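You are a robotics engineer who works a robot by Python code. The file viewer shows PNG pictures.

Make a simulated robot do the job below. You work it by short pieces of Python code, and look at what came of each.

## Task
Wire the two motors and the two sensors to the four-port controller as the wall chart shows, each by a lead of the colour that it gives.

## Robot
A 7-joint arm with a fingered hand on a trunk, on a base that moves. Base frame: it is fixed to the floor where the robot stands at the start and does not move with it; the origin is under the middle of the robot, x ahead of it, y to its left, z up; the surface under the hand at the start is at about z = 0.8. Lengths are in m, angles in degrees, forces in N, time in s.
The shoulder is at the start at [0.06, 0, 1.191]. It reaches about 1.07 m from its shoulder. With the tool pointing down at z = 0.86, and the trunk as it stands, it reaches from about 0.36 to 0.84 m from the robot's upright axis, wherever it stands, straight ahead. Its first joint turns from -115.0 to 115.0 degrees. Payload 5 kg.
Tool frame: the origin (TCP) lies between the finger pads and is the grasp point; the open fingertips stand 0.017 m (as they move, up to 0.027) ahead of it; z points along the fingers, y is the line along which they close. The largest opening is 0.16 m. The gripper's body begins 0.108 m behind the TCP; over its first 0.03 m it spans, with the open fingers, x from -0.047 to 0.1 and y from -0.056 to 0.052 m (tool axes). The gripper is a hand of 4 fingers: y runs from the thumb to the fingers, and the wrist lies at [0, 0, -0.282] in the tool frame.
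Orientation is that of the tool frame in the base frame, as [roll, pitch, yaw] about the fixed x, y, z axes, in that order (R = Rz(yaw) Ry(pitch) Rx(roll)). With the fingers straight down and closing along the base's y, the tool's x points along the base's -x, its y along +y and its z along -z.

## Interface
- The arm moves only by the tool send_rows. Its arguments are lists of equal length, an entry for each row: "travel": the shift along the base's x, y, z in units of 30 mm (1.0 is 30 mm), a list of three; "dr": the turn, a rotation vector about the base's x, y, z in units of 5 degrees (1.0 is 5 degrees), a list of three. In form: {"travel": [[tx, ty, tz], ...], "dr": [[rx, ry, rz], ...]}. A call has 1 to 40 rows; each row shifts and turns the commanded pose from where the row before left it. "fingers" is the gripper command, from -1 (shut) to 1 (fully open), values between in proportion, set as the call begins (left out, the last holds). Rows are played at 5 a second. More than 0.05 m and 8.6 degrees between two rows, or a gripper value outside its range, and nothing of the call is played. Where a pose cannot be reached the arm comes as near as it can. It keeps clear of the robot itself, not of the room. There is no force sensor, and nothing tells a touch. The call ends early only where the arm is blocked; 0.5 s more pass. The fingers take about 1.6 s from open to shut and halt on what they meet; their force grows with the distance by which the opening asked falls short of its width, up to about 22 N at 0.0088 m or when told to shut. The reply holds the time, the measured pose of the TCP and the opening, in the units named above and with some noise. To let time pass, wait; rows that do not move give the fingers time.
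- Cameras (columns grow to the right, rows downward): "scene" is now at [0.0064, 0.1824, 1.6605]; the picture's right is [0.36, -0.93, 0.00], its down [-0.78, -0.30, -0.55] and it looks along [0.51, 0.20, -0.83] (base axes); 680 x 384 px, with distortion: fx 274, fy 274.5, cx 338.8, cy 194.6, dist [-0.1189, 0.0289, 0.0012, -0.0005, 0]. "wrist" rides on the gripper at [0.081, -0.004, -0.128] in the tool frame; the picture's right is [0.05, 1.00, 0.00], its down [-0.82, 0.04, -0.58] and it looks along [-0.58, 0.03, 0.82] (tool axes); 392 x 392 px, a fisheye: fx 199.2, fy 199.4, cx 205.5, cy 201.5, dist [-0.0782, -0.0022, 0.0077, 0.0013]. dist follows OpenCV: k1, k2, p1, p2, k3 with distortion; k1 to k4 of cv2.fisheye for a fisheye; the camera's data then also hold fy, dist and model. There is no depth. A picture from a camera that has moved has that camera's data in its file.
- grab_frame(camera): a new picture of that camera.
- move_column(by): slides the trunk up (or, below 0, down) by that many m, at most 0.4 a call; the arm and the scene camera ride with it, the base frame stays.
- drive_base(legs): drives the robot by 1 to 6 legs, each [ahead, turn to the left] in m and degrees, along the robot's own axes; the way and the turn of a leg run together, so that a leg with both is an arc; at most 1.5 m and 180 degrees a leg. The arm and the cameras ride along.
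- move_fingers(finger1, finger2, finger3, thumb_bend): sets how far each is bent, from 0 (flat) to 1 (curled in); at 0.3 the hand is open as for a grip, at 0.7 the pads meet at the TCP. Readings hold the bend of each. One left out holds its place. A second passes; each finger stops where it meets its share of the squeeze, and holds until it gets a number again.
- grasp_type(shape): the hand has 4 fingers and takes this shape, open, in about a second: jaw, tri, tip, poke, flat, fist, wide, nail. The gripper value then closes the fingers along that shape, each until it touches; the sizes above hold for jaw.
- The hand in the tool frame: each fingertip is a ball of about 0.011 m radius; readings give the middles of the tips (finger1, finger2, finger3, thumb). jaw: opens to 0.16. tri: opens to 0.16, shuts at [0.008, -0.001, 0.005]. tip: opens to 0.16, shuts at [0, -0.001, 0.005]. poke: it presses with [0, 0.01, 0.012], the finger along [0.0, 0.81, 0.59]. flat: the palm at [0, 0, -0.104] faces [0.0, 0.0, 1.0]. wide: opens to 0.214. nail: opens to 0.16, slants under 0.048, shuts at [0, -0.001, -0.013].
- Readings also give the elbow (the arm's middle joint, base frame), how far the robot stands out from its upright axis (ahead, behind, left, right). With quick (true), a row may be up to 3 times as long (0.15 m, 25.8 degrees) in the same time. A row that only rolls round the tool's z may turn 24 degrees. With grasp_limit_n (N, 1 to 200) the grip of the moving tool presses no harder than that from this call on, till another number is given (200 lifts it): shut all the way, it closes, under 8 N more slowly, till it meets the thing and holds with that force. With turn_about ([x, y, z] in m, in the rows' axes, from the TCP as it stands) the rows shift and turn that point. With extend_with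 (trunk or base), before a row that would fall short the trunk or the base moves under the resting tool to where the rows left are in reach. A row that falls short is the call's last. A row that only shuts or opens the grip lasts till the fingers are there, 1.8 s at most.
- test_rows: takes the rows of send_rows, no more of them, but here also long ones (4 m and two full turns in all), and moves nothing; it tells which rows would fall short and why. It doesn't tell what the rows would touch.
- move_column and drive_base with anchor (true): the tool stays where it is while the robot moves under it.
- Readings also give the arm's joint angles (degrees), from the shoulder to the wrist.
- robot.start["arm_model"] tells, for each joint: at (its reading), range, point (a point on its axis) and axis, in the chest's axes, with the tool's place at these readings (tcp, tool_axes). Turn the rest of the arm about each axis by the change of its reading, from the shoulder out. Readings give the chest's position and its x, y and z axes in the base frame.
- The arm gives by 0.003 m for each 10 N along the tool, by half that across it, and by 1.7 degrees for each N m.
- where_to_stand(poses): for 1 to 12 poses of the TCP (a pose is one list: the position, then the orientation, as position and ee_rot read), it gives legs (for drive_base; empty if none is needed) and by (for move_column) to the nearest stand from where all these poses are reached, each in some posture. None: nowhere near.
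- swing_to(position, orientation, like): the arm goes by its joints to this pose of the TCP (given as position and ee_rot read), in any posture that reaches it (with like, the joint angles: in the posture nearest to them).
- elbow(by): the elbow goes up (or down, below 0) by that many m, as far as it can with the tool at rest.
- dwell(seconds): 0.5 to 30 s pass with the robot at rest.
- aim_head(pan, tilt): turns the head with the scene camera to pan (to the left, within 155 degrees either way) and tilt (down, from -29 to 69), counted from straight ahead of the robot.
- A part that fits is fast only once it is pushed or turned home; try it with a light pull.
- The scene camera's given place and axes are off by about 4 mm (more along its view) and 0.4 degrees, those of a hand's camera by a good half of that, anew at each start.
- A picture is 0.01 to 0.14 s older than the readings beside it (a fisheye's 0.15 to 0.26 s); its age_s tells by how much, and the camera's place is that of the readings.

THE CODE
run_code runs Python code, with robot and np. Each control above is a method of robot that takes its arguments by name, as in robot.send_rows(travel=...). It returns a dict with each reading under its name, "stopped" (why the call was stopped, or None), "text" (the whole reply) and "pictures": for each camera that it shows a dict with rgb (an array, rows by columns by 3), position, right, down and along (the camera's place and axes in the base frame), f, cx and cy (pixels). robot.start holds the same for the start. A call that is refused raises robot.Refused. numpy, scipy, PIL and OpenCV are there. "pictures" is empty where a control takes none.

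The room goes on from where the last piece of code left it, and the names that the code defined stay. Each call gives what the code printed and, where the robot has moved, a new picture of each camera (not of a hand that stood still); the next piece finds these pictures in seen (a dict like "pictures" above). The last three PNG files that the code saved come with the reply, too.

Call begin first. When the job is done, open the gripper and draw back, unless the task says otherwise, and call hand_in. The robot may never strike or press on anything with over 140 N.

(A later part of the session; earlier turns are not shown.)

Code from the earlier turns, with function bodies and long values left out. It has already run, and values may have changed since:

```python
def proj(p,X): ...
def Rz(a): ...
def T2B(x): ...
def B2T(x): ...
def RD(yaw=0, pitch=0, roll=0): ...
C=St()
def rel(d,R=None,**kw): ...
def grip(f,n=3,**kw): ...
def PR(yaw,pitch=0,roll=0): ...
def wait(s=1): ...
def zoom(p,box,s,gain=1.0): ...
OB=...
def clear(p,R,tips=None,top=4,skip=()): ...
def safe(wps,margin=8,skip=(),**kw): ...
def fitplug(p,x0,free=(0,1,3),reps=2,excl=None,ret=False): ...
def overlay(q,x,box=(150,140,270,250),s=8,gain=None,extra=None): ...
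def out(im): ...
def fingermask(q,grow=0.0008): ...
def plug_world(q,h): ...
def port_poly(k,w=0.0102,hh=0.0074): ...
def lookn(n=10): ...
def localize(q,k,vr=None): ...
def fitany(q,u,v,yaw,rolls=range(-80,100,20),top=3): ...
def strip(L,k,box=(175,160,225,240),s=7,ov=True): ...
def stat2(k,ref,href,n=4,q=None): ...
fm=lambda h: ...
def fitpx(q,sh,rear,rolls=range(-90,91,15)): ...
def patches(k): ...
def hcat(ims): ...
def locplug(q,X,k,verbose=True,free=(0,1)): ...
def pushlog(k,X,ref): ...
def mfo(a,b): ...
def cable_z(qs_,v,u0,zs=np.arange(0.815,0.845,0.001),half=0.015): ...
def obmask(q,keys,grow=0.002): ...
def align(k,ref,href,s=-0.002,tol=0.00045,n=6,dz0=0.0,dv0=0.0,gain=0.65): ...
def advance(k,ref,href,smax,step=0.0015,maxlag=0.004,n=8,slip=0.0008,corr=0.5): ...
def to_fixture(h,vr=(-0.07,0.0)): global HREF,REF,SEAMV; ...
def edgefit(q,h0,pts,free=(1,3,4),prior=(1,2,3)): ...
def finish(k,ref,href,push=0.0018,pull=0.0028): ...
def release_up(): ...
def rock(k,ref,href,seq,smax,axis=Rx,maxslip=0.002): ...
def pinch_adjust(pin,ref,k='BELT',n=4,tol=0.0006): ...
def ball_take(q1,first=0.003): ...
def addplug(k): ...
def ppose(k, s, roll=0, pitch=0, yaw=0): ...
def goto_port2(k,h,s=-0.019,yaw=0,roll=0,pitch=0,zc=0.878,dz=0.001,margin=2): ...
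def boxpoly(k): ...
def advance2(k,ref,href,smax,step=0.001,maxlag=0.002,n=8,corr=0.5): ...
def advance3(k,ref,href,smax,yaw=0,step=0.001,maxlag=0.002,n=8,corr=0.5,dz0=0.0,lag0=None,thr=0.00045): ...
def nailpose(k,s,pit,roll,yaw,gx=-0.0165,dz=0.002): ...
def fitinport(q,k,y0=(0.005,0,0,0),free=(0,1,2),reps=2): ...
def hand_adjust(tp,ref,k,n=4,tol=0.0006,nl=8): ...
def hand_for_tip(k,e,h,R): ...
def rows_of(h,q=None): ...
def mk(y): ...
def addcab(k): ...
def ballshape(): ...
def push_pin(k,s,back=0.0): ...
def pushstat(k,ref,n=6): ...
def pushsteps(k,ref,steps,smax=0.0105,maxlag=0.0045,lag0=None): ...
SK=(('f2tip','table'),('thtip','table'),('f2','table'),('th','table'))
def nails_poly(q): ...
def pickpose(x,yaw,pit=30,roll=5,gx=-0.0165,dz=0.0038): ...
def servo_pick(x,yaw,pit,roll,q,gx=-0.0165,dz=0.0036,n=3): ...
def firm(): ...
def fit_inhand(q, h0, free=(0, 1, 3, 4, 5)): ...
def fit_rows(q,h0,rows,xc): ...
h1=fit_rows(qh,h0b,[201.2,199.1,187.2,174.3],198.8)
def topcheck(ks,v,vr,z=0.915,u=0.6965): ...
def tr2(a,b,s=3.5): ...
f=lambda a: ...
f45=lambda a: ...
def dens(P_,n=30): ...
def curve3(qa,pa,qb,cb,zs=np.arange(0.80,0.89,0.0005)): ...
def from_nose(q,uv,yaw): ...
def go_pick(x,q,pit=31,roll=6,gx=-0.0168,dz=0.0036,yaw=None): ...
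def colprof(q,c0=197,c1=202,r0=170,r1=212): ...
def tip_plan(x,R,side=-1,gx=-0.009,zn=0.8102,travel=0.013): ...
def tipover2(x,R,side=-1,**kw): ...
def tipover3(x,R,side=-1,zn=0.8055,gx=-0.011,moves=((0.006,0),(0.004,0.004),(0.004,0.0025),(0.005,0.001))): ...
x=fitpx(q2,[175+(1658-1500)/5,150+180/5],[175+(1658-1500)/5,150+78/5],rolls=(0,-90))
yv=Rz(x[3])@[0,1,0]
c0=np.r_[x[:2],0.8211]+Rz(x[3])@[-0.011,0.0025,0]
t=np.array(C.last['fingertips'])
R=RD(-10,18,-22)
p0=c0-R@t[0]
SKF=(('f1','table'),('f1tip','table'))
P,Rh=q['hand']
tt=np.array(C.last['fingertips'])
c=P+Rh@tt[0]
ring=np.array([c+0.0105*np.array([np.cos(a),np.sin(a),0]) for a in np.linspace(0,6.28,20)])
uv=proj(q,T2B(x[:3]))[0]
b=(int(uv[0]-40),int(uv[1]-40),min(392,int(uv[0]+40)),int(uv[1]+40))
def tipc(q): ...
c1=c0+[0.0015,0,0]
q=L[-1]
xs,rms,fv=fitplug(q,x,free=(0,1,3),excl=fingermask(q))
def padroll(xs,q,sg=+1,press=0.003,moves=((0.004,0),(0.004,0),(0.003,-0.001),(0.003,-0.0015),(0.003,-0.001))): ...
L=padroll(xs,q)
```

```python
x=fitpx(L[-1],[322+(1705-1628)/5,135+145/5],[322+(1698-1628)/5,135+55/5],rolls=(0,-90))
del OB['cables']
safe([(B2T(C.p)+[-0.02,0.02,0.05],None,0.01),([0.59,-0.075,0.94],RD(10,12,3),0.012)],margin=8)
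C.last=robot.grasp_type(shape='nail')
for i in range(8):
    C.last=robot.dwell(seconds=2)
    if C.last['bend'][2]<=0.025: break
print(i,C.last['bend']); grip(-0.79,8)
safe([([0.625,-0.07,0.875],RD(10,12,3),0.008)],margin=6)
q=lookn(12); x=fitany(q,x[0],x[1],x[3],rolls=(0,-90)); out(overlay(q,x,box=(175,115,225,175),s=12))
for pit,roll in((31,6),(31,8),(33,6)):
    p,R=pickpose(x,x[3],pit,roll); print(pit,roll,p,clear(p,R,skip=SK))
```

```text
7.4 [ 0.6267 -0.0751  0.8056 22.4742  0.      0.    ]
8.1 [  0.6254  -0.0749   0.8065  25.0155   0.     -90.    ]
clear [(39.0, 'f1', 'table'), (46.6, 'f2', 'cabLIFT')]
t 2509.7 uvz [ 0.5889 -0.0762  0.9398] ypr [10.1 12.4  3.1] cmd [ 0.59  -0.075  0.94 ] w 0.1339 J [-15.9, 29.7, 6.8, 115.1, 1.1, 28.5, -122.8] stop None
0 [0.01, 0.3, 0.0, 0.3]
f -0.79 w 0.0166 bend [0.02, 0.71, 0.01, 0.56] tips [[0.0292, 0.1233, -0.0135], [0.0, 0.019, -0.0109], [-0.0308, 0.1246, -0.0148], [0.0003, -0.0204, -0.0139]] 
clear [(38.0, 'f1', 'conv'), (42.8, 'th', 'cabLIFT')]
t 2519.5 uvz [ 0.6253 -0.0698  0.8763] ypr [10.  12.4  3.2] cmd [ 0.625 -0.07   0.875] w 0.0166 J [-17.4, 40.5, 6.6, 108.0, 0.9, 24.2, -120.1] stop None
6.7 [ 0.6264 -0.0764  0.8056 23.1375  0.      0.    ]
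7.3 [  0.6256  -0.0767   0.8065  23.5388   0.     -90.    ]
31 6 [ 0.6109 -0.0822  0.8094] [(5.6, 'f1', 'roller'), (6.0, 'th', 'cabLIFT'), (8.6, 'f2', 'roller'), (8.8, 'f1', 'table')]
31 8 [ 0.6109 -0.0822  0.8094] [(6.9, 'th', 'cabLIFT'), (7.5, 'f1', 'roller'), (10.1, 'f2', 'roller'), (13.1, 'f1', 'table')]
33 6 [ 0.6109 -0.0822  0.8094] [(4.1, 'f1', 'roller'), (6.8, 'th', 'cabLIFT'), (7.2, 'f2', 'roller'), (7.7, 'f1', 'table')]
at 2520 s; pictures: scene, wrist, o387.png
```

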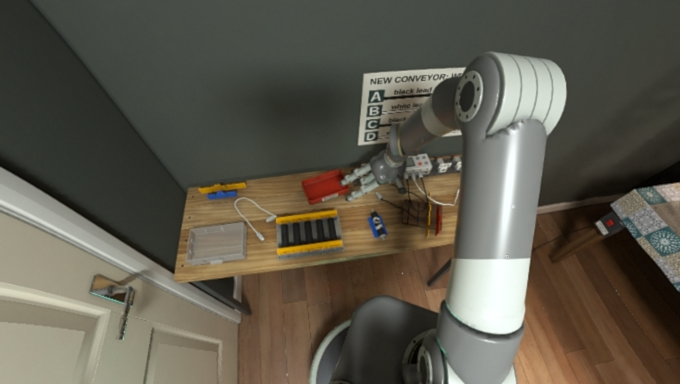

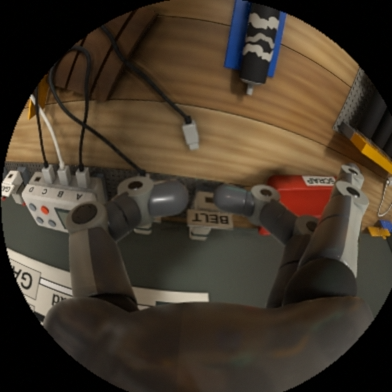

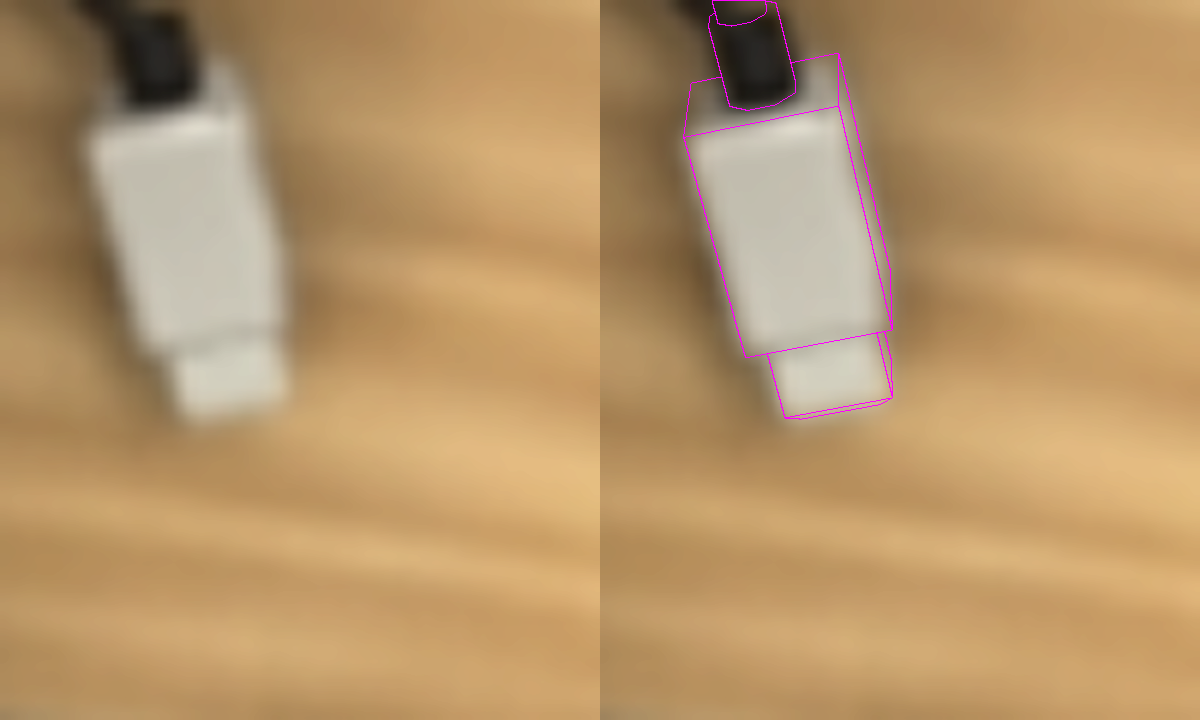

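```python
YW=21
p,R=pickpose(x,YW,31,6); print(clear(p,R,skip=SK))
safe([(p+[0,0,0.05],R,0.008),(p+[0,0,0.014],R,0.005)],margin=4,skip=SK)
q=lookn(10); x,rms,fv=fitplug(q,x,free=(0,1,3),excl=fingermask(q)); print(x,rms)
out(overlay(q,x,box=(175,145,230,205),s=12))
```

```text
[(7.4, 'f1', 'roller'), (7.5, 'th', 'cabLIFT'), (8.8, 'f1', 'table'), (9.8, 'f2', 'roller')]
clear [(4.5, 'th', 'cabLIFT'), (13.7, 'thtip', 'cabLIFT')]
t 2523.0 uvz [ 0.6111 -0.0819  0.8222] ypr [21.3 31.4  6.2] cmd [ 0.611  -0.0822  0.8234] w 0.0165 J [17.3, 54.3, 34.5, 117.8, -0.3, -4.1, -136.9] stop None
[ 0.6266 -0.0763  0.8056 22.2121  0.      0.    ] 8.040380095912782
at 2523 s; pictures: scene, wrist, o388.png
```

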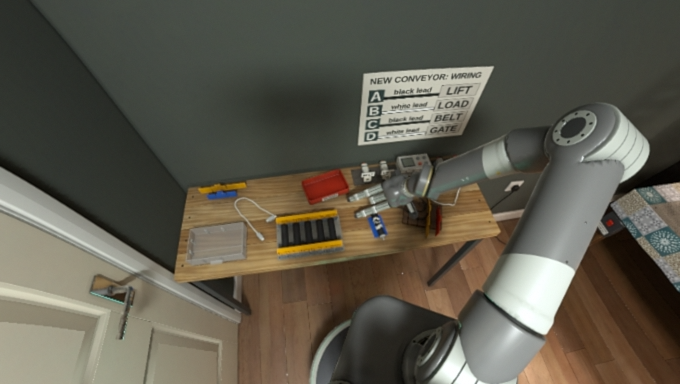

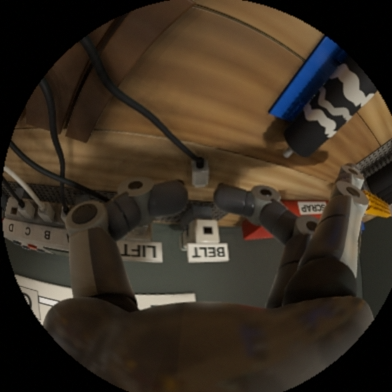

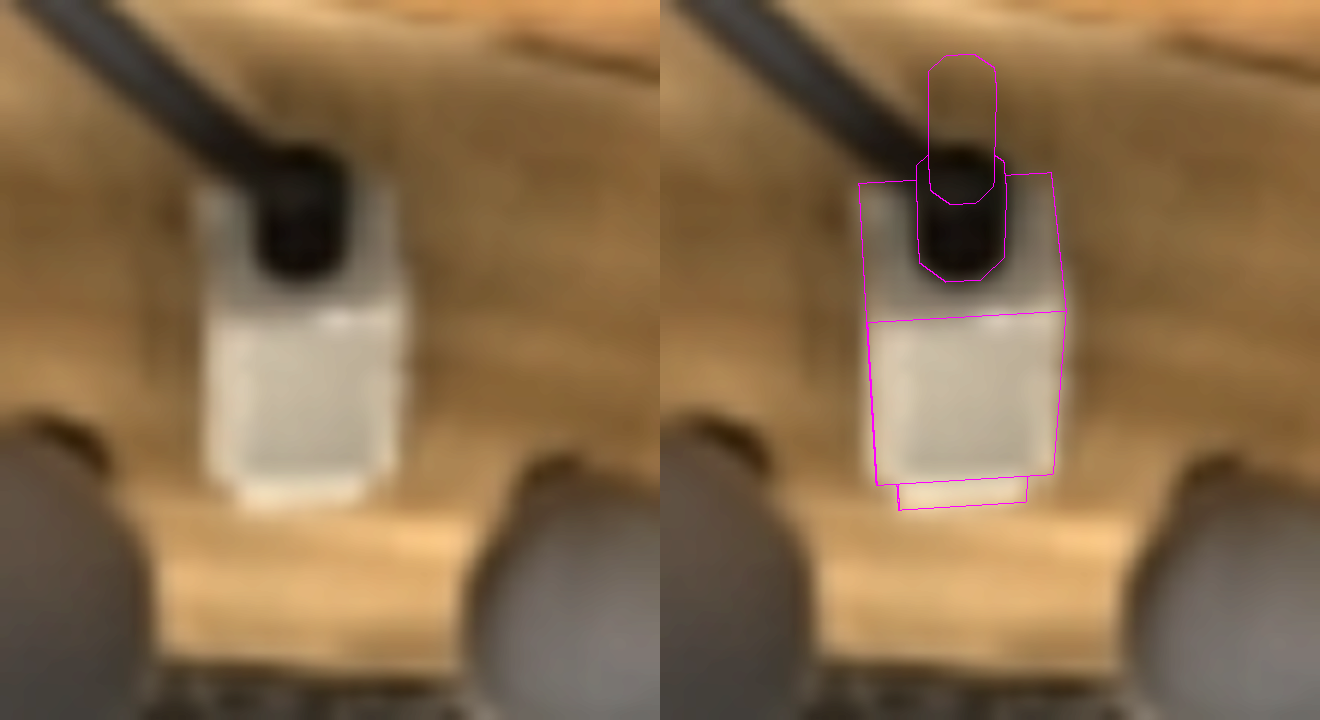

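```python
q,x=servo_pick(x,YW,31,6,q,gx=-0.0168)
print(colprof(q,r0=184))
out(overlay(q,x,box=(175,160,230,220),s=12))
```

```text
x [ 0.6266 -0.0763] 8.6 e [ 0.6  0.5 -5.1]
x [ 0.6291 -0.0751] 10.2 e [ 1.9  0.8 -1.2]
x [ 0.6275 -0.0755] 7.7 e [-0.3 -0.7  0. ]
184:49 185:64 186:81 187:95 188:91 189:87 190:88 191:91 192:92 193:92 194:92 195:92 196:91 197:90 198:96 199:108 200:115 201:94 202:73 203:68 204:70 205:73 206:74 207:72 208:67 209:63 210:60 211:51
at 2528 s; pictures: scene, wrist, o389.png
```

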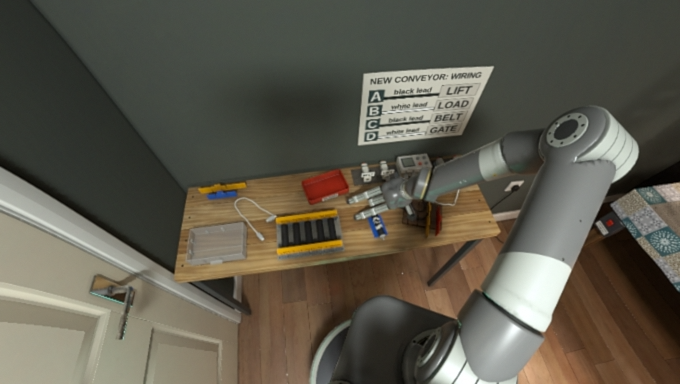

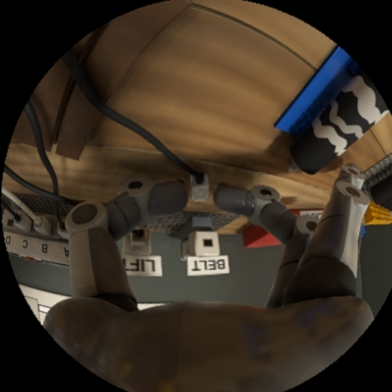

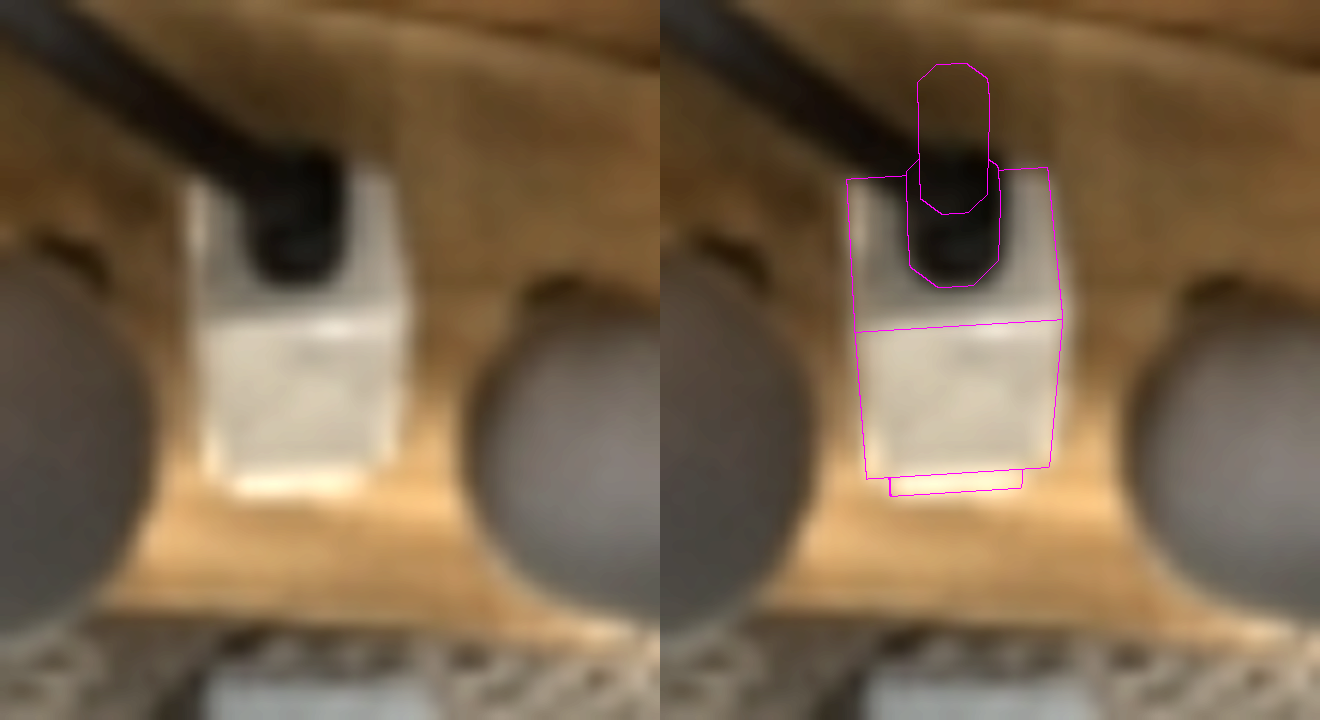

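```python
grip(-1,6,grasp_limit_n=5); qa=lookn(4)
rel([0,0,0.03],step=0.005,verbose=False); qb_=lookn(4)
Lf=firm(); qh=Lf[-1]
print(colprof(qh,r0=184))
out(hcat([zoom(k,(180,160,220,215),10,min(2.5,215/np.percentile(k['rgb'][160:215,180:220],98))) for k in [qa,qb_]+Lf]))
```

```text
f -1 w 0.0048 bend [0.13, 0.73, 0.21, 0.59] tips [[0.0301, 0.109, -0.0011], [0.0002, 0.0116, -0.0109], [-0.0299, 0.1021, 0.0007], [-0.0001, -0.0173, -0.0141]] 
f -1 w 0.0042 bend [0.16, 0.73, 0.23, 0.59] tips [[0.03, 0.105, -0.0005], [0.0002, 0.0116, -0.0109], [-0.0306, 0.0996, 0.0024], [-0.0001, -0.0173, -0.0141]] 
f -1 w 0.0036 bend [0.23, 0.74, 0.27, 0.59] tips [[0.0296, 0.0989, 0.0034], [0.0002, 0.0116, -0.0109], [-0.0297, 0.0947, 0.0037], [-0.0001, -0.0173, -0.0141]] 
{'finger1': 0.0, 'finger3': 0.0} w 0.128 bend [0.03, 0.74, 0.02, 0.59] tips [[0.0304, 0.1231, -0.014], [0.0002, 0.0116, -0.0109], [-0.0303, 0.1232, -0.0135], [-0.0001, -0.0173, -0.0141]] 
w 0.1302 bend [0.01, 0.74, 0.0, 0.59] tips [[0.0293, 0.1252, -0.0155], [0.0002, 0.0116, -0.0109], [-0.03, 0.1247, -0.015], [-0.0001, -0.0173, -0.0141]]
184:51 185:55 186:56 187:56 188:55 189:54 190:54 191:54 192:53 193:54 194:53 195:53 196:53 197:54 198:56 199:63 200:73 201:66 202:47 203:33 204:45 205:64 206:74 207:76 208:76 209:77 210:75 211:68
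at 2538 s; pictures: scene, wrist, o390.png
```

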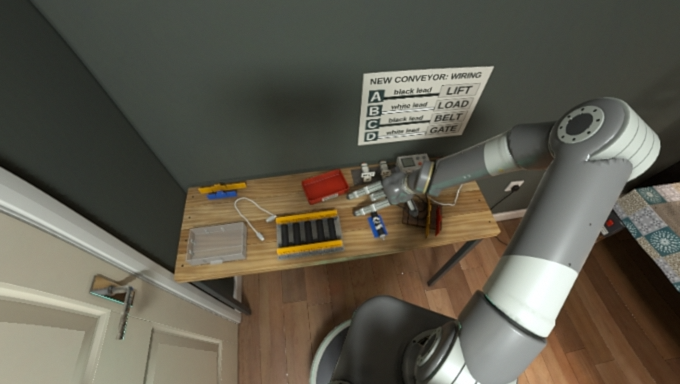

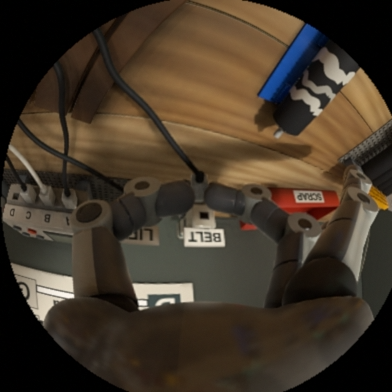

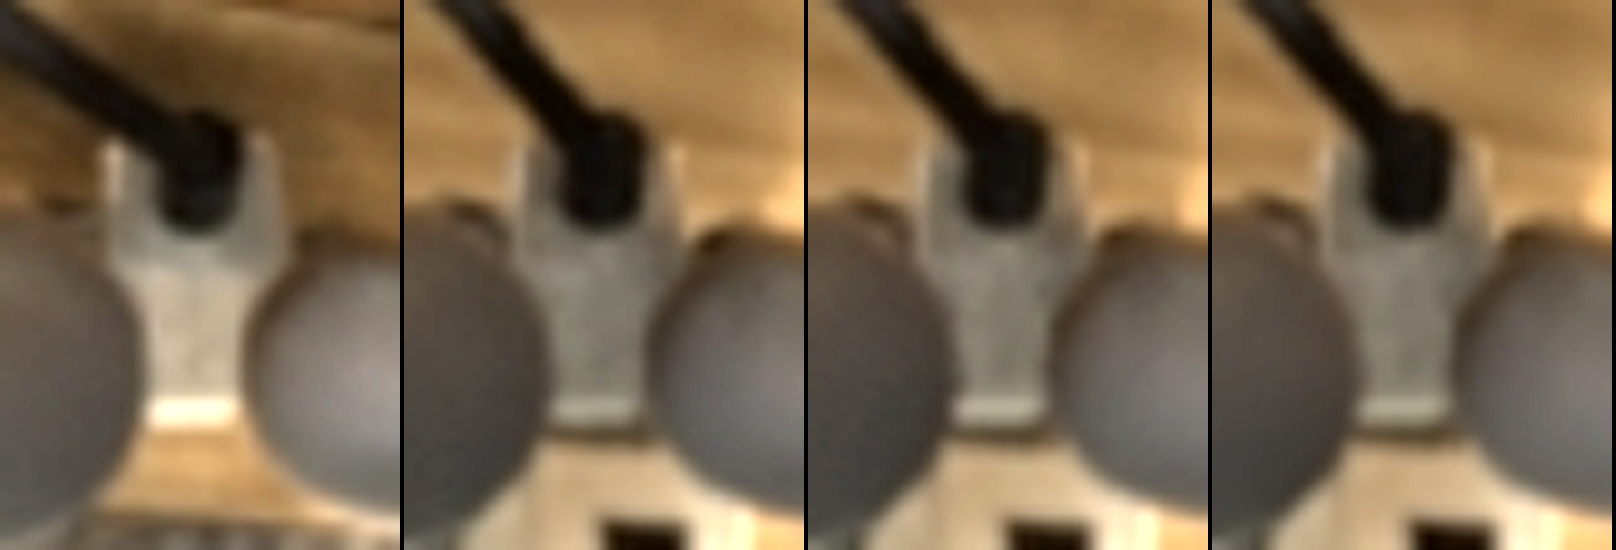

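```python
h0=h1.copy(); h0[5]=-4.5
hB=fit_rows(qh,h0,[201.6,199.4,186.3,173.8],198.9); hB[5]=-4.5
R=RD(1,-hB[4],4); pB=hand_for_tip('BELT',[-0.016,0,0.0],hB,R); print(pB,clear(pB,R),clear(hand_for_tip('BELT',[0.0093,0,0],hB,R),R))
safe([(B2T(C.p)+[0,0,0.012],R,0.005),(pB+[-0.003,0,0.008],R,0.005),(pB,R,0.003)],margin=4); wait(1)
q=lookn(20); print(colprof(q,r0=184))
REF=localize(q,'BELT',vr=(-0.07,0.0))
out(overlay(qh,plug_world(qh,hB),box=(180,160,220,215),s=10))
out(overlay(REF,plug_world(REF,hB),box=(175,160,225,225),s=13,extra=[port_poly('BELT')]))
```

```text
[ 12.1  -1.8 -10.3   0.  -29.2  -4.5] [-0.12  0.15 -0.06  0.03  0.  ]
[ 0.6383 -0.046   0.8393] [(22.8, 'th', 'cabLIFT'), (25.2, 'f1', 'conv'), (28.6, 'f1', 'trayN'), (29.1, 'th', 'plugLIFT')] [(9.9, 'f1', 'trayN'), (10.4, 'thtip', 'BELT'), (11.0, 'thtip', 'BELTlab'), (11.2, 'f2tip', 'BELT')]
clear [(15.3, 'th', 'cabLIFT'), (21.3, 'thtip', 'cabLIFT')]
t 2541.6 uvz [ 0.6379 -0.0472  0.839 ] ypr [ 1.3 29.7  4.3] cmd [ 0.6383 -0.046   0.8393] w 0.1302 J [-5.8, 46.2, 21.8, 119.4, 27.0, -15.0, -123.2] stop None
w 0.1302 bend [0.01, 0.73, 0.0, 0.59] tips [[0.0293, 0.1252, -0.0155], [0.0002, 0.0116, -0.0109], [-0.03, 0.1247, -0.015], [-0.0001, -0.0154, -0.014]]
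184:39 185:37 186:35 187:36 188:39 189:40 190:40 191:40 192:41 193:42 194:43 195:43 196:43 197:45 198:48 199:55 200:64 201:58 202:40 203:17 204:12 205:15 206:15 207:15 208:16 209:23 210:35 211:47
localize d [ 0.28  1.09 -0.13] seam sd 0.15
at 2543 s; pictures: scene, wrist, o391.png, o392.png
```

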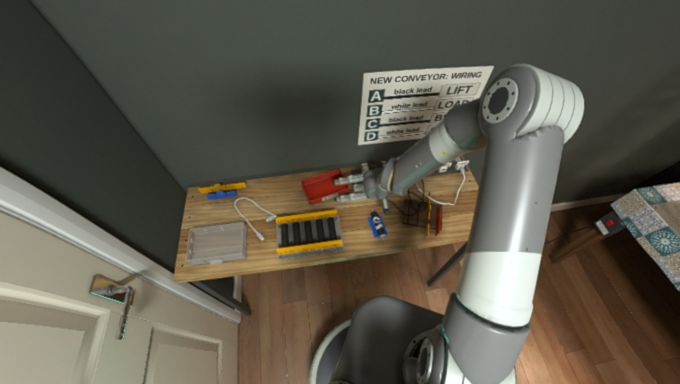

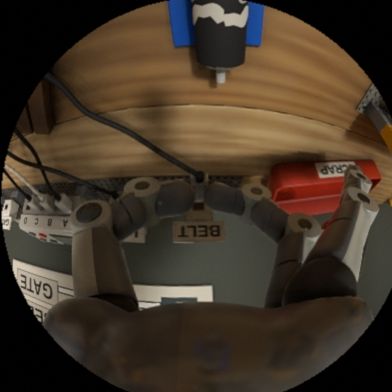

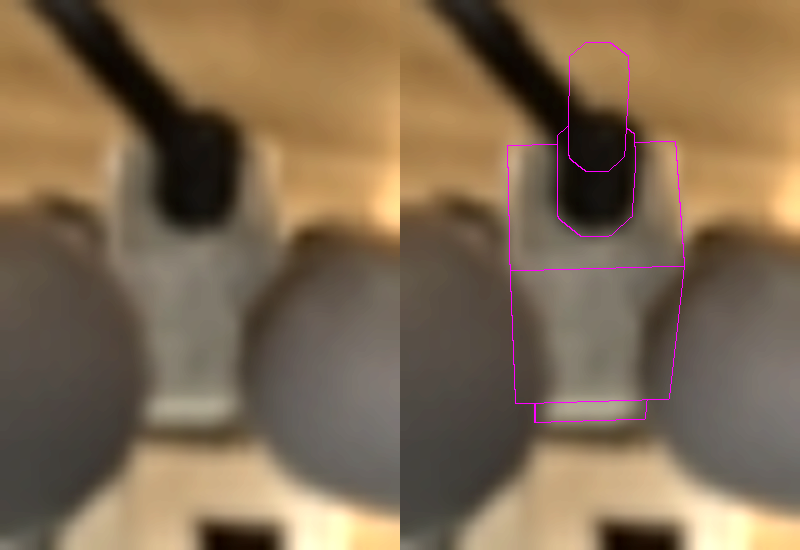

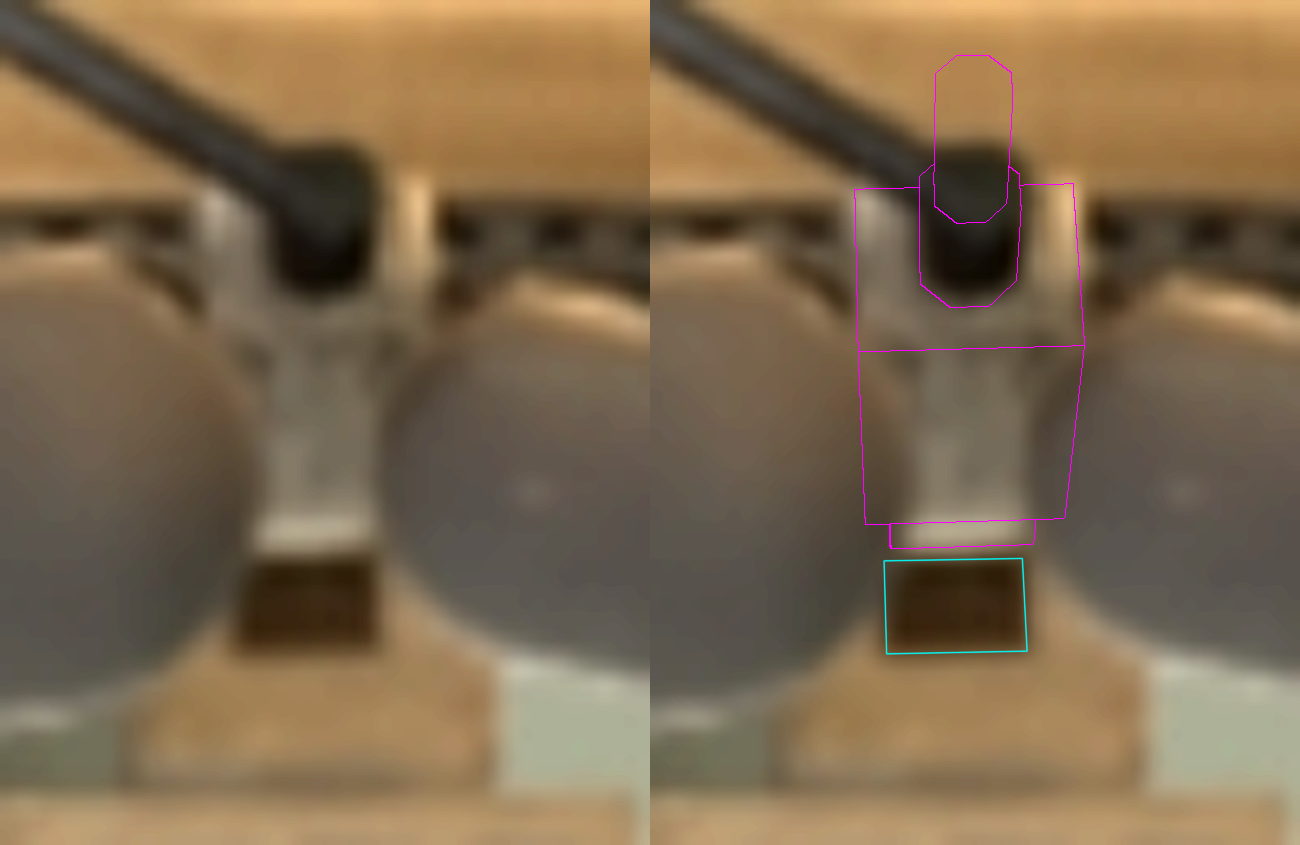

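```python
HREF=(REF,hB); k='BELT'
L=align(k,REF,HREF,s=-0.0025,tol=0.0004,dz0=-0.0002)
q,h2,e=L[-1]; print(fm(plug_world(q,h2))); lag0=(q['hand'][0]-B2T(C.p))[0]
L+=advance3(k,REF,HREF,0.0055,n=10,thr=0.0004,dz0=-0.0002,maxlag=0.003)
out(strip(L[-9:],k,box=(183,168,217,218),s=6))
```

```text
s -16.0 dv -0.3 dz -0.1 | h [12.1 -1.8] 1.4 | lag [-0.  -0.4 -0.3] | trk [ 0.3  1.1 -0.1] 0.3 w 0.1302
s -10.3 dv 0.1 dz -0.9 | h [12.1 -1.8] 5.4 | lag [-0.2 -0.2 -1.1] | trk [-0.   0.7 -0.2] 2.9 w 0.1302
s -4.9 dv 0.2 dz -0.4 | h [12.  -1.7] 10.6 | lag [-0.8 -0.2 -1. ] | trk [ 0.8 -0.6 -0.3] 3.4 w 0.1302
s -1.9 dv 0.0 dz -0.5 | h [12.1 -1.7] 11.1 | lag [-0.2 -0.3 -1.1] | trk [-0.2  0.6  0.4] 3.1 w 0.1302
[668.1 -47.3 835.6   1.3   0.4  -0.4]
s -2.0 dv -0.0 dz -0.4 | h [12.  -1.7] 11.5 | lag [-0.3 -0.4 -1.1] | trk [-0.3  0.5  0.3] 3.2 w 0.1302
s -0.7 dv 0.1 dz 0.2 | h [12.1 -1.7] 10.6 | lag [-0.1 -0.3 -0.5] | trk [-0.2  0.2 -0.2] 3.1 w 0.1302
s 0.1 dv 1.0 dz 0.1 | h [12.1 -1.6] 10.6 | lag [-0.2  0.6 -0.6] | trk [-0.2  0.2  0.7] 3.4 w 0.1301
s 0.4 dv 0.8 dz 0.2 | h [12.1 -1.5] 11.4 | lag [-0.9  0.7 -0.5] | trk [-0.8  0.2  0.1] 3.1 w 0.1301
s 2.1 dv -0.0 dz 0.1 | h [12.  -1.6] 11.7 | lag [-0.1  0.3 -0.5] | trk [ 0.4  0.3 -0.1] 3.3 w 0.1301
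s 2.0 dv -0.2 dz 0.3 | h [12.  -1.5] 11.6 | lag [-1.3  0.2 -0.3] | trk [ 0.1  0.3 -0. ] 3.5 w 0.1301
s 2.6 dv 0.1 dz 0.4 | h [12.1 -1.5] 11.5 | lag [-1.7  0.5  0. ] | trk [0.3 0.3 0. ] 3.7 w 0.1301
s 3.2 dv 0.1 dz -0.5 | h [11.2 -1.5] 12.3 | lag [-1.3  0.4 -0.2] | trk [-0.2  0.4  0.1] 3.7 w 0.1298
s 3.1 dv 0.1 dz -0.6 | h [11.1 -1.5] 13.2 | lag [-2.4  0.4 -0.2] | trk [-0.3  0.4  0.2] 3.6 w 0.1298
s 4.2 dv 0.3 dz -1.5 | h [ 9.4 -1.5] 14.4 | lag [-0.8  0.6 -0.3] | trk [-0.7  0.  -0.3] 3.5 w 0.1298
slip
at 2557 s; pictures: scene, wrist, o393.png
```

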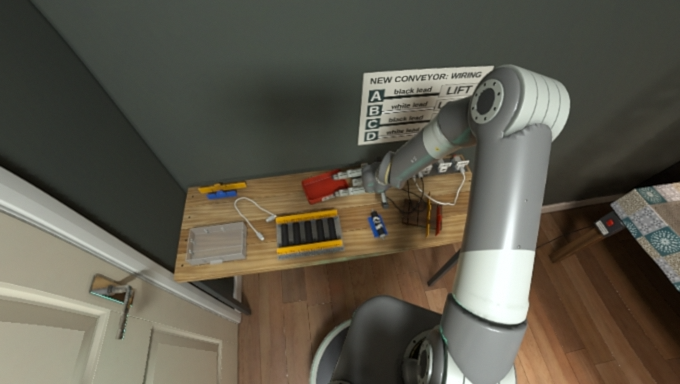

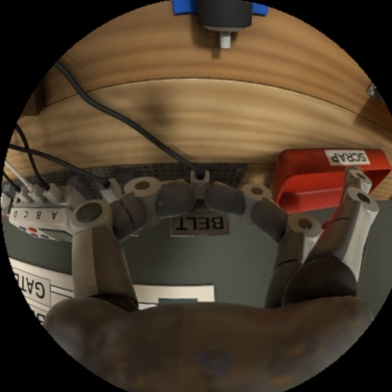

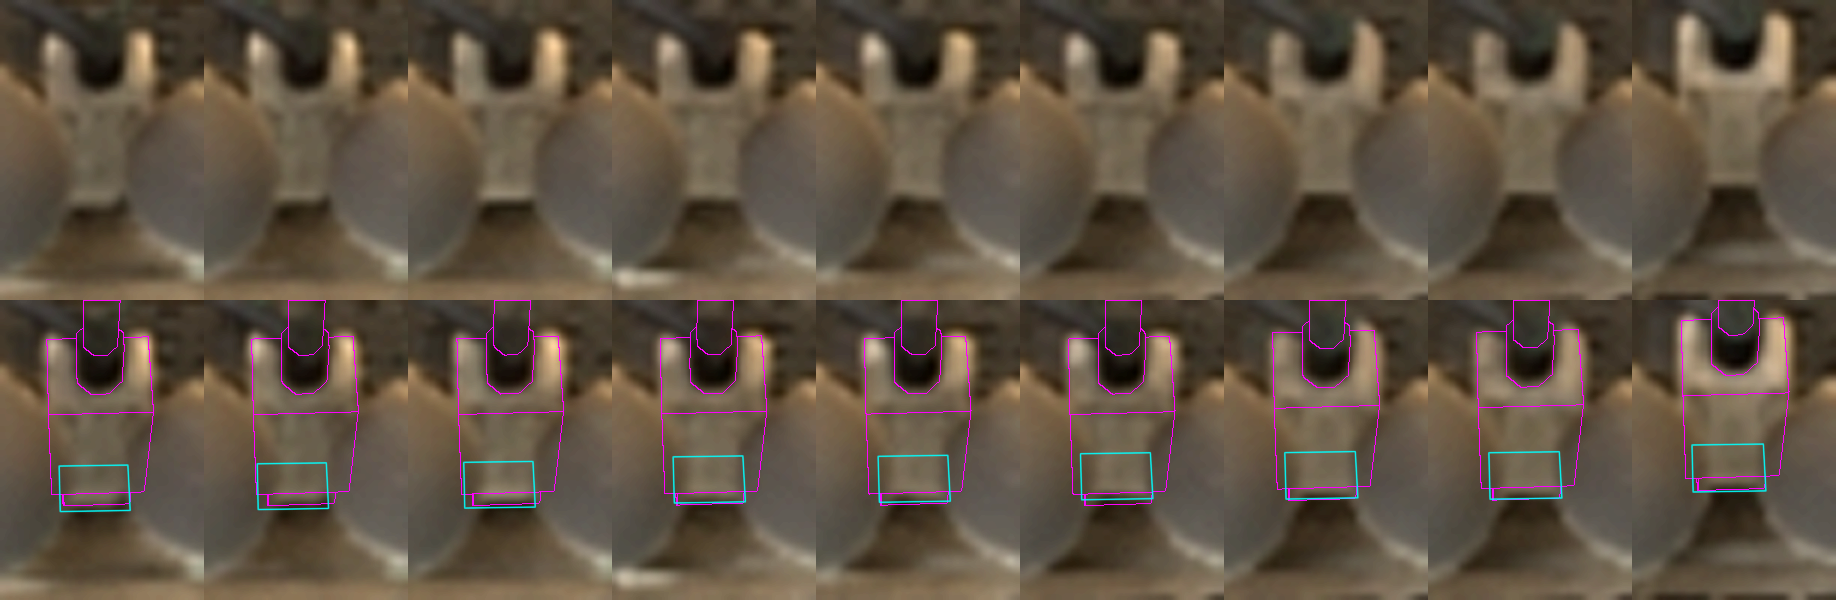

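```python
q,h2,e=stat2(k,REF,HREF,n=16)
ax=PR(*hB[3:6])[:,0]; ims=[]
for ds in (0.0035,0.005):
    h=hB.copy(); h[:3]-=ds*ax; h[1]=-0.0015; print(ds,rows_of(h,q).round(1).tolist(),fm(plug_world(q,h)))
    ims.append(overlay(q,plug_world(q,h),box=(183,162,217,212),s=13,extra=[port_poly(k)]))
print(colprof(q,r0=178)); print(colprof(q,c0=191,c1=194,r0=165,r1=186)); print(colprof(REF,c0=191,c1=194,r0=165,r1=190))
out(hcat(ims))
```

```text
s 4.2 dv 0.4 dz -1.5 | h [ 9.5 -1.4] 14.4 | lag [-0.8  0.6 -0.3] | trk [-0.6  0.1 -0.3] 3.5 w 0.1298
0.0035 [[198.8, 199.7], [199.1, 197.7], [199.7, 183.8], [199.1, 171.2], [199.4, 177.4]] [673.1 -47.1 835.8   1.3   0.6  -0.3]
0.005 [[198.9, 198.9], [199.1, 196.8], [199.7, 182.7], [199.1, 170.1], [199.4, 176.3]] [671.6 -47.2 835.8   1.3   0.6  -0.3]
178:9 179:24 180:48 181:56 182:53 183:46 184:47 185:47 186:46 187:43 188:42 189:41 190:41 191:40 192:40 193:40 194:39 195:37 196:39 197:42 198:34 199:16 200:10 201:11 202:12 203:13 204:15 205:16 206:17 207:19 208:26 209:33 210:37 211:35
165:27 166:31 167:31 168:27 169:24 170:38 171:61 172:68 173:67 174:64 175:60 176:59 177:60 178:59 179:59 180:58 181:54 182:47 183:38 184:40 185:42
165:52 166:53 167:50 168:38 169:26 170:21 171:22 172:19 173:20 174:33 175:51 176:55 177:52 178:47 179:43 180:41 181:41 182:42 183:44 184:43 185:40 186:37 187:36 188:36 189:37
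at 2558 s; pictures: scene, wrist, o394.png
```

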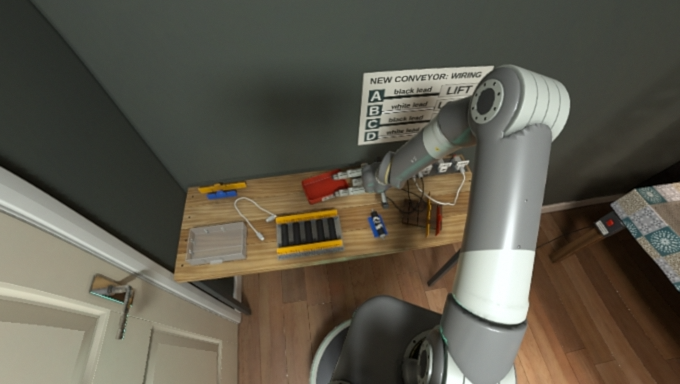

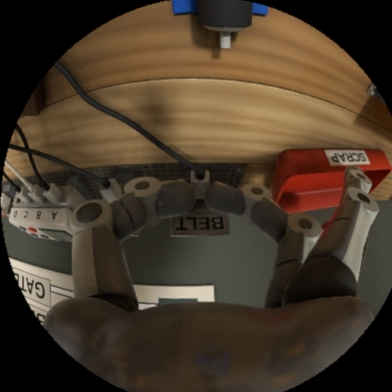

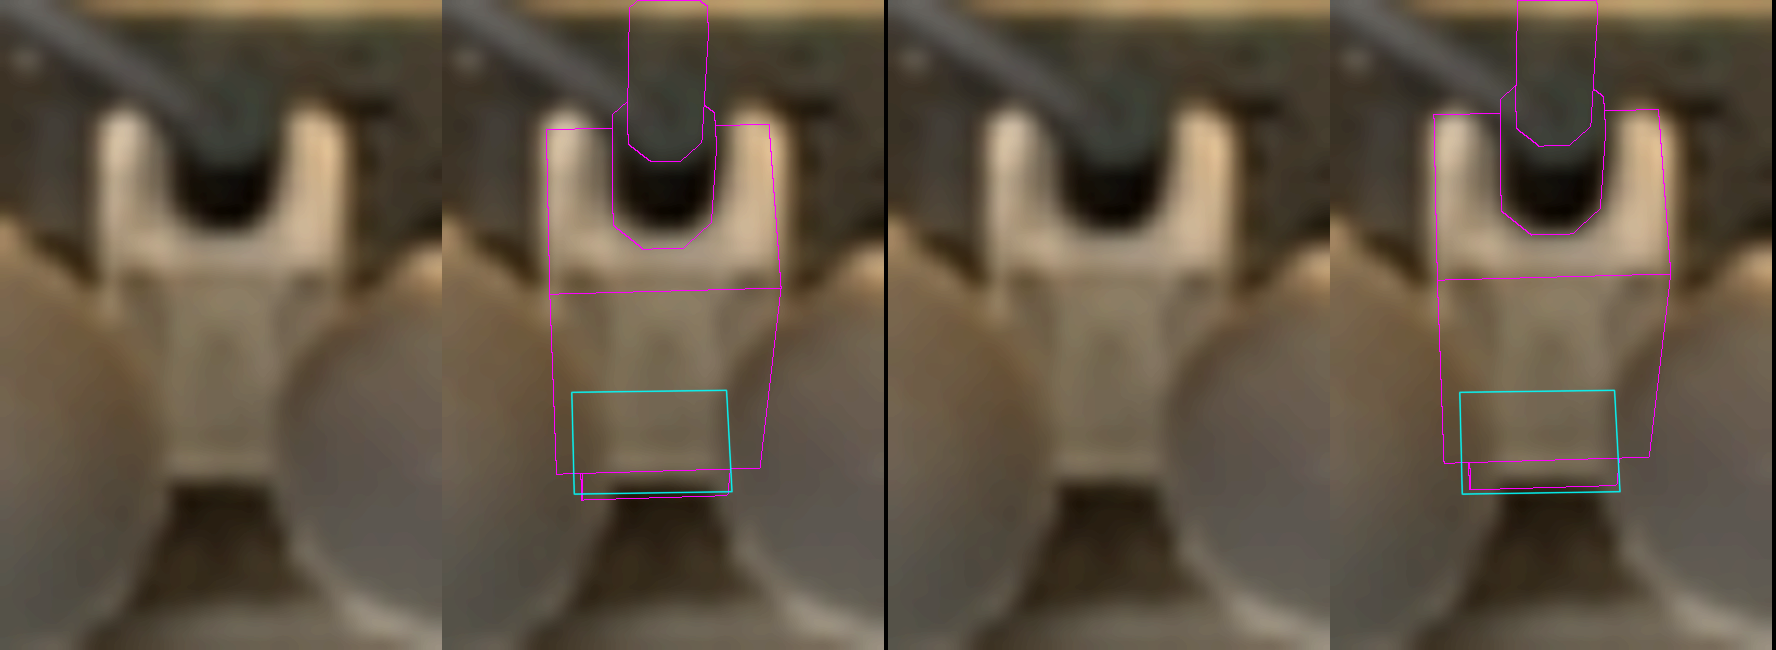

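```python
hB2=hB.copy(); hB2[:3]-=0.0048*ax; hB2[1]=-0.0015; HREF=(q,hB2)
rel([0.0005,-0.0003,0],step=0.002,verbose=False)
L=rock(k,REF,HREF,[(-2,0),(2,0),(2,0),(1.5,0)],0.0035,maxslip=0.001)
out(strip(L[-5:],k,box=(183,163,217,213),s=11))
```

```text
s 1.6 dv -0.0 dz -0.3 | h [ 7.9 -1.5] 2.5 | lag [-1.4  0.7 -0.5] | trk [-0.8  0.  -0.2] 3.5 w 0.1297
s 1.7 dv -0.0 dz -0.8 | h [ 7.8 -1.4] 4.9 | lag [-1.3  0.5 -0.7] | trk [-0.3 -0.2 -0.3] 3.3 w 0.1297
s 1.7 dv -0.0 dz -0.5 | h [ 7.8 -1.3] 5.0 | lag [-1.3  0.5 -0.5] | trk [-0.6 -0.3 -0. ] 3.5 w 0.1298
s 2.2 dv 0.3 dz -0.8 | h [ 7.9 -1. ] 5.4 | lag [-0.9  0.5 -0.8] | trk [-0.4  0.6 -0.9] 3.4 w 0.1296
s 2.1 dv 0.3 dz -0.9 | h [ 7.9 -0.8] 5.1 | lag [-0.9  0.3 -1. ] | trk [-0.1 -0.2 -0.4] 3.8 w 0.1293
s 1.7 dv 0.2 dz -0.6 | h [ 7.7 -0.6] 4.6 | lag [-1.2  0.1 -0.6] | trk [-0.4 -0.1 -0.5] 3.5 w 0.1292
at 2564 s; pictures: scene, wrist, o395.png
```

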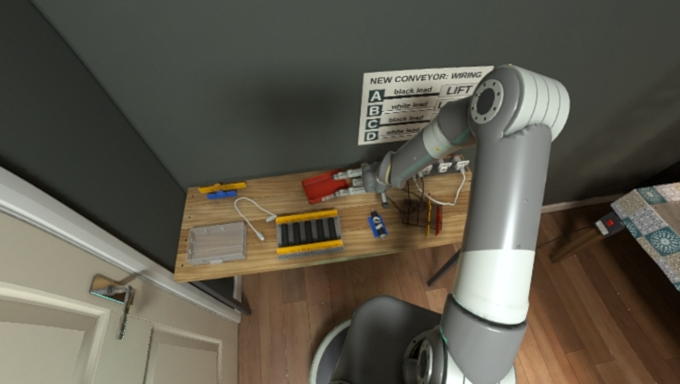

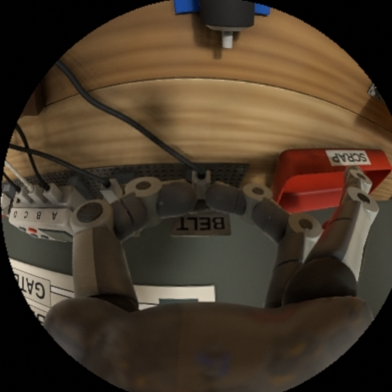

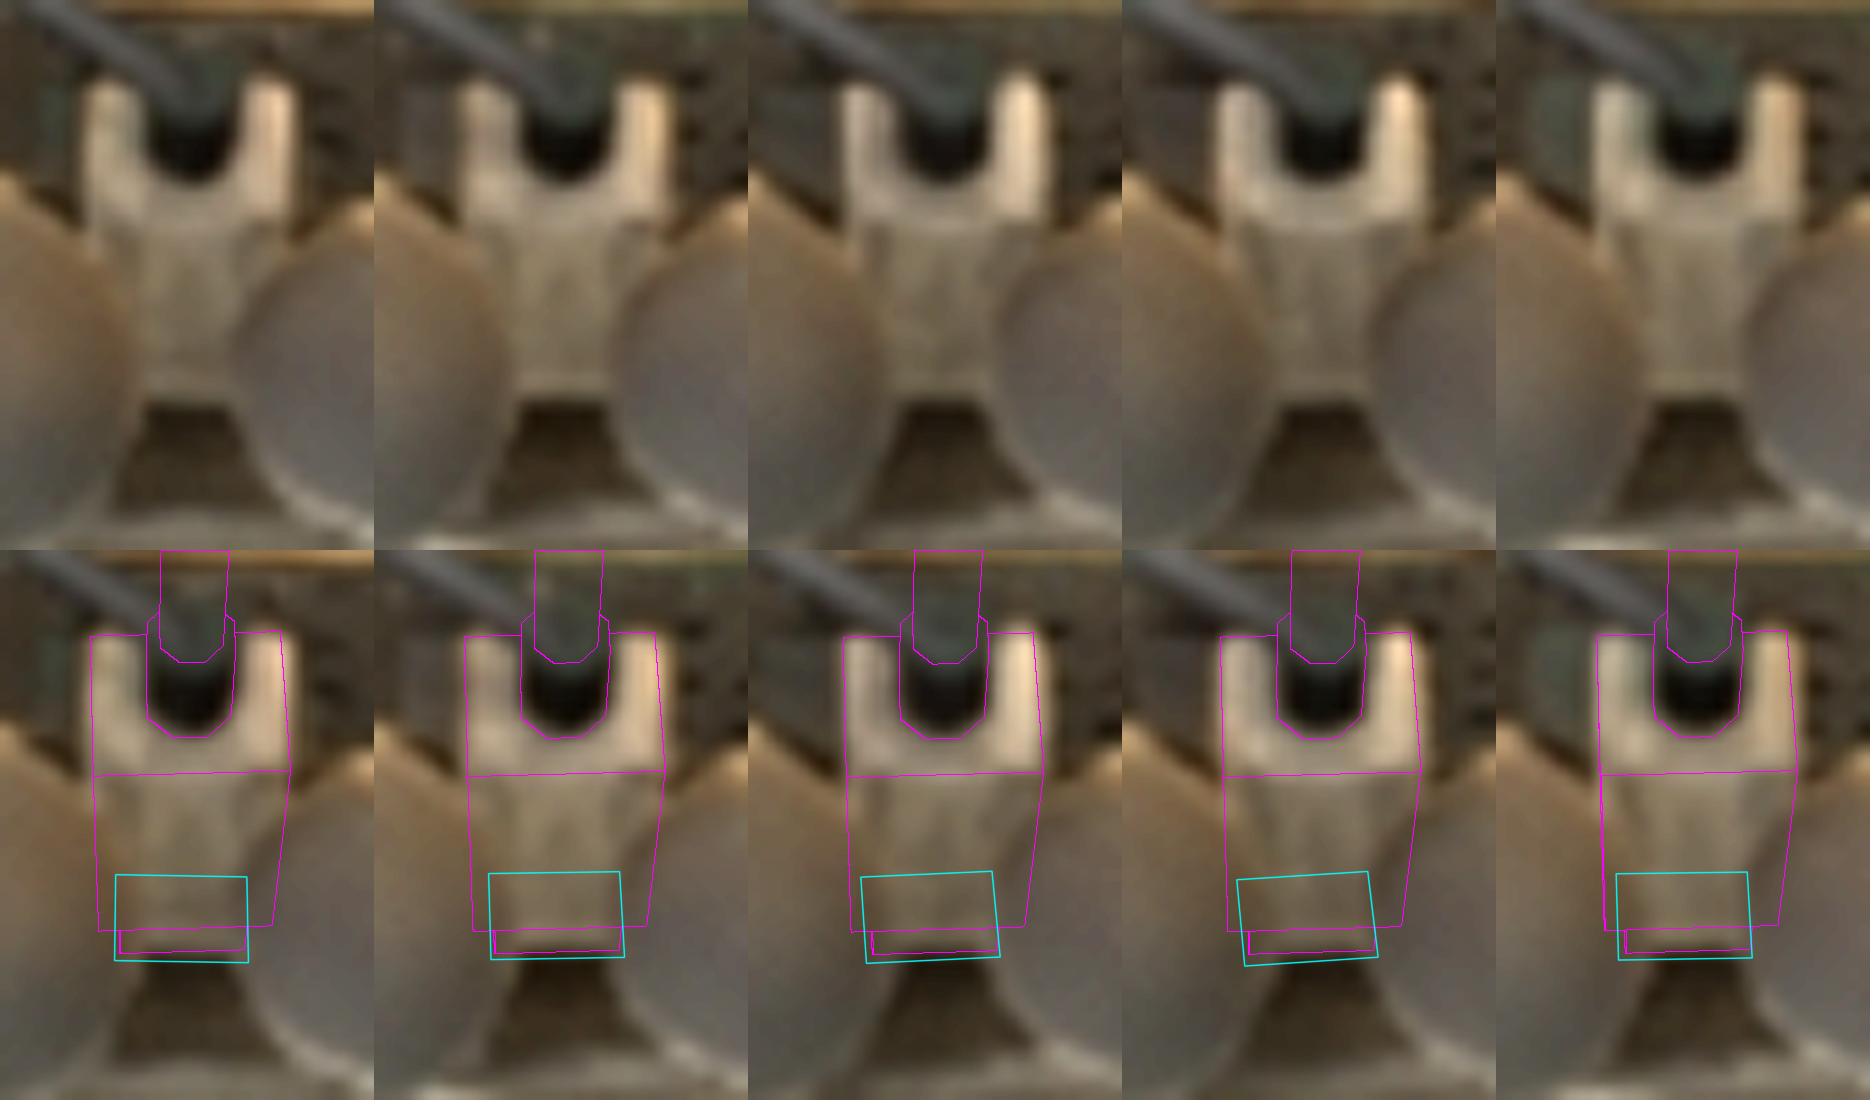

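```python
def realstat(q,h2,e,href):
    # correct for slip along the plug's axis (hshift books it on hand x only)
    sl=(href[1][0]-h2[0])*1.85; return e[0]-sl+(href[1][0]-h2[0])*0.87, sl
rel([0.0005,0.0005,0.0004],step=0.002,verbose=False)
L=rock(k,REF,HREF,[(1.5,0.0005),(-3,0.0003),(3,0.0003),(-3,0.0003)],0.0045,maxslip=0.0008)
print([np.round(np.array(realstat(*l,HREF))*1e3,1) for l in L], C.last['fingertips'][1::2])
out(strip(L[-5:],k,box=(183,163,217,213),s=11))
```

```text
s 2.3 dv 0.2 dz 0.1 | h [ 7.9 -0.6] 4.7 | lag [-1.2 -0.5 -0.4] | trk [ 0.  -0.1 -0.7] 3.5 w 0.1292
s 2.7 dv 0.3 dz -0.2 | h [ 7.8 -0.6] 5.5 | lag [-1.2 -0.4 -0.5] | trk [ 0.2 -0.3  0.2] 3.7 w 0.1292
s 2.9 dv 0.1 dz -0.2 | h [ 7.5 -0.6] 4.9 | lag [-1.1 -0.6 -0.5] | trk [-0.3  0.1 -0.2] 3.0 w 0.1292
s 3.5 dv 0.3 dz -0.3 | h [ 7.5 -0.6] 5.9 | lag [-0.8 -0.3 -0.5] | trk [ 0.2  0.5 -0.2] 3.6 w 0.1292
s 3.2 dv 0.0 dz -0.4 | h [ 7.4 -0.6] 5.7 | lag [-1.3 -0.6 -0.5] | trk [-0.5  0.2 -0.2] 3.1 w 0.1292
s 3.0 dv -0.0 dz -0.1 | h [ 7.5 -0.6] 5.0 | lag [-1.5 -0.7 -0.3] | trk [-0.2  0.7 -0.2] 3.5 w 0.1292
[array([2.5, 0.3]), array([2.6, 0.7]), array([3.1, 0.8]), array([2.7, 1. ]), array([2.6, 0.9])] [[0.0003, 0.0133, -0.01], [-0.001, -0.015, -0.0142]]
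at 2571 s; pictures: scene, wrist, o396.png
```

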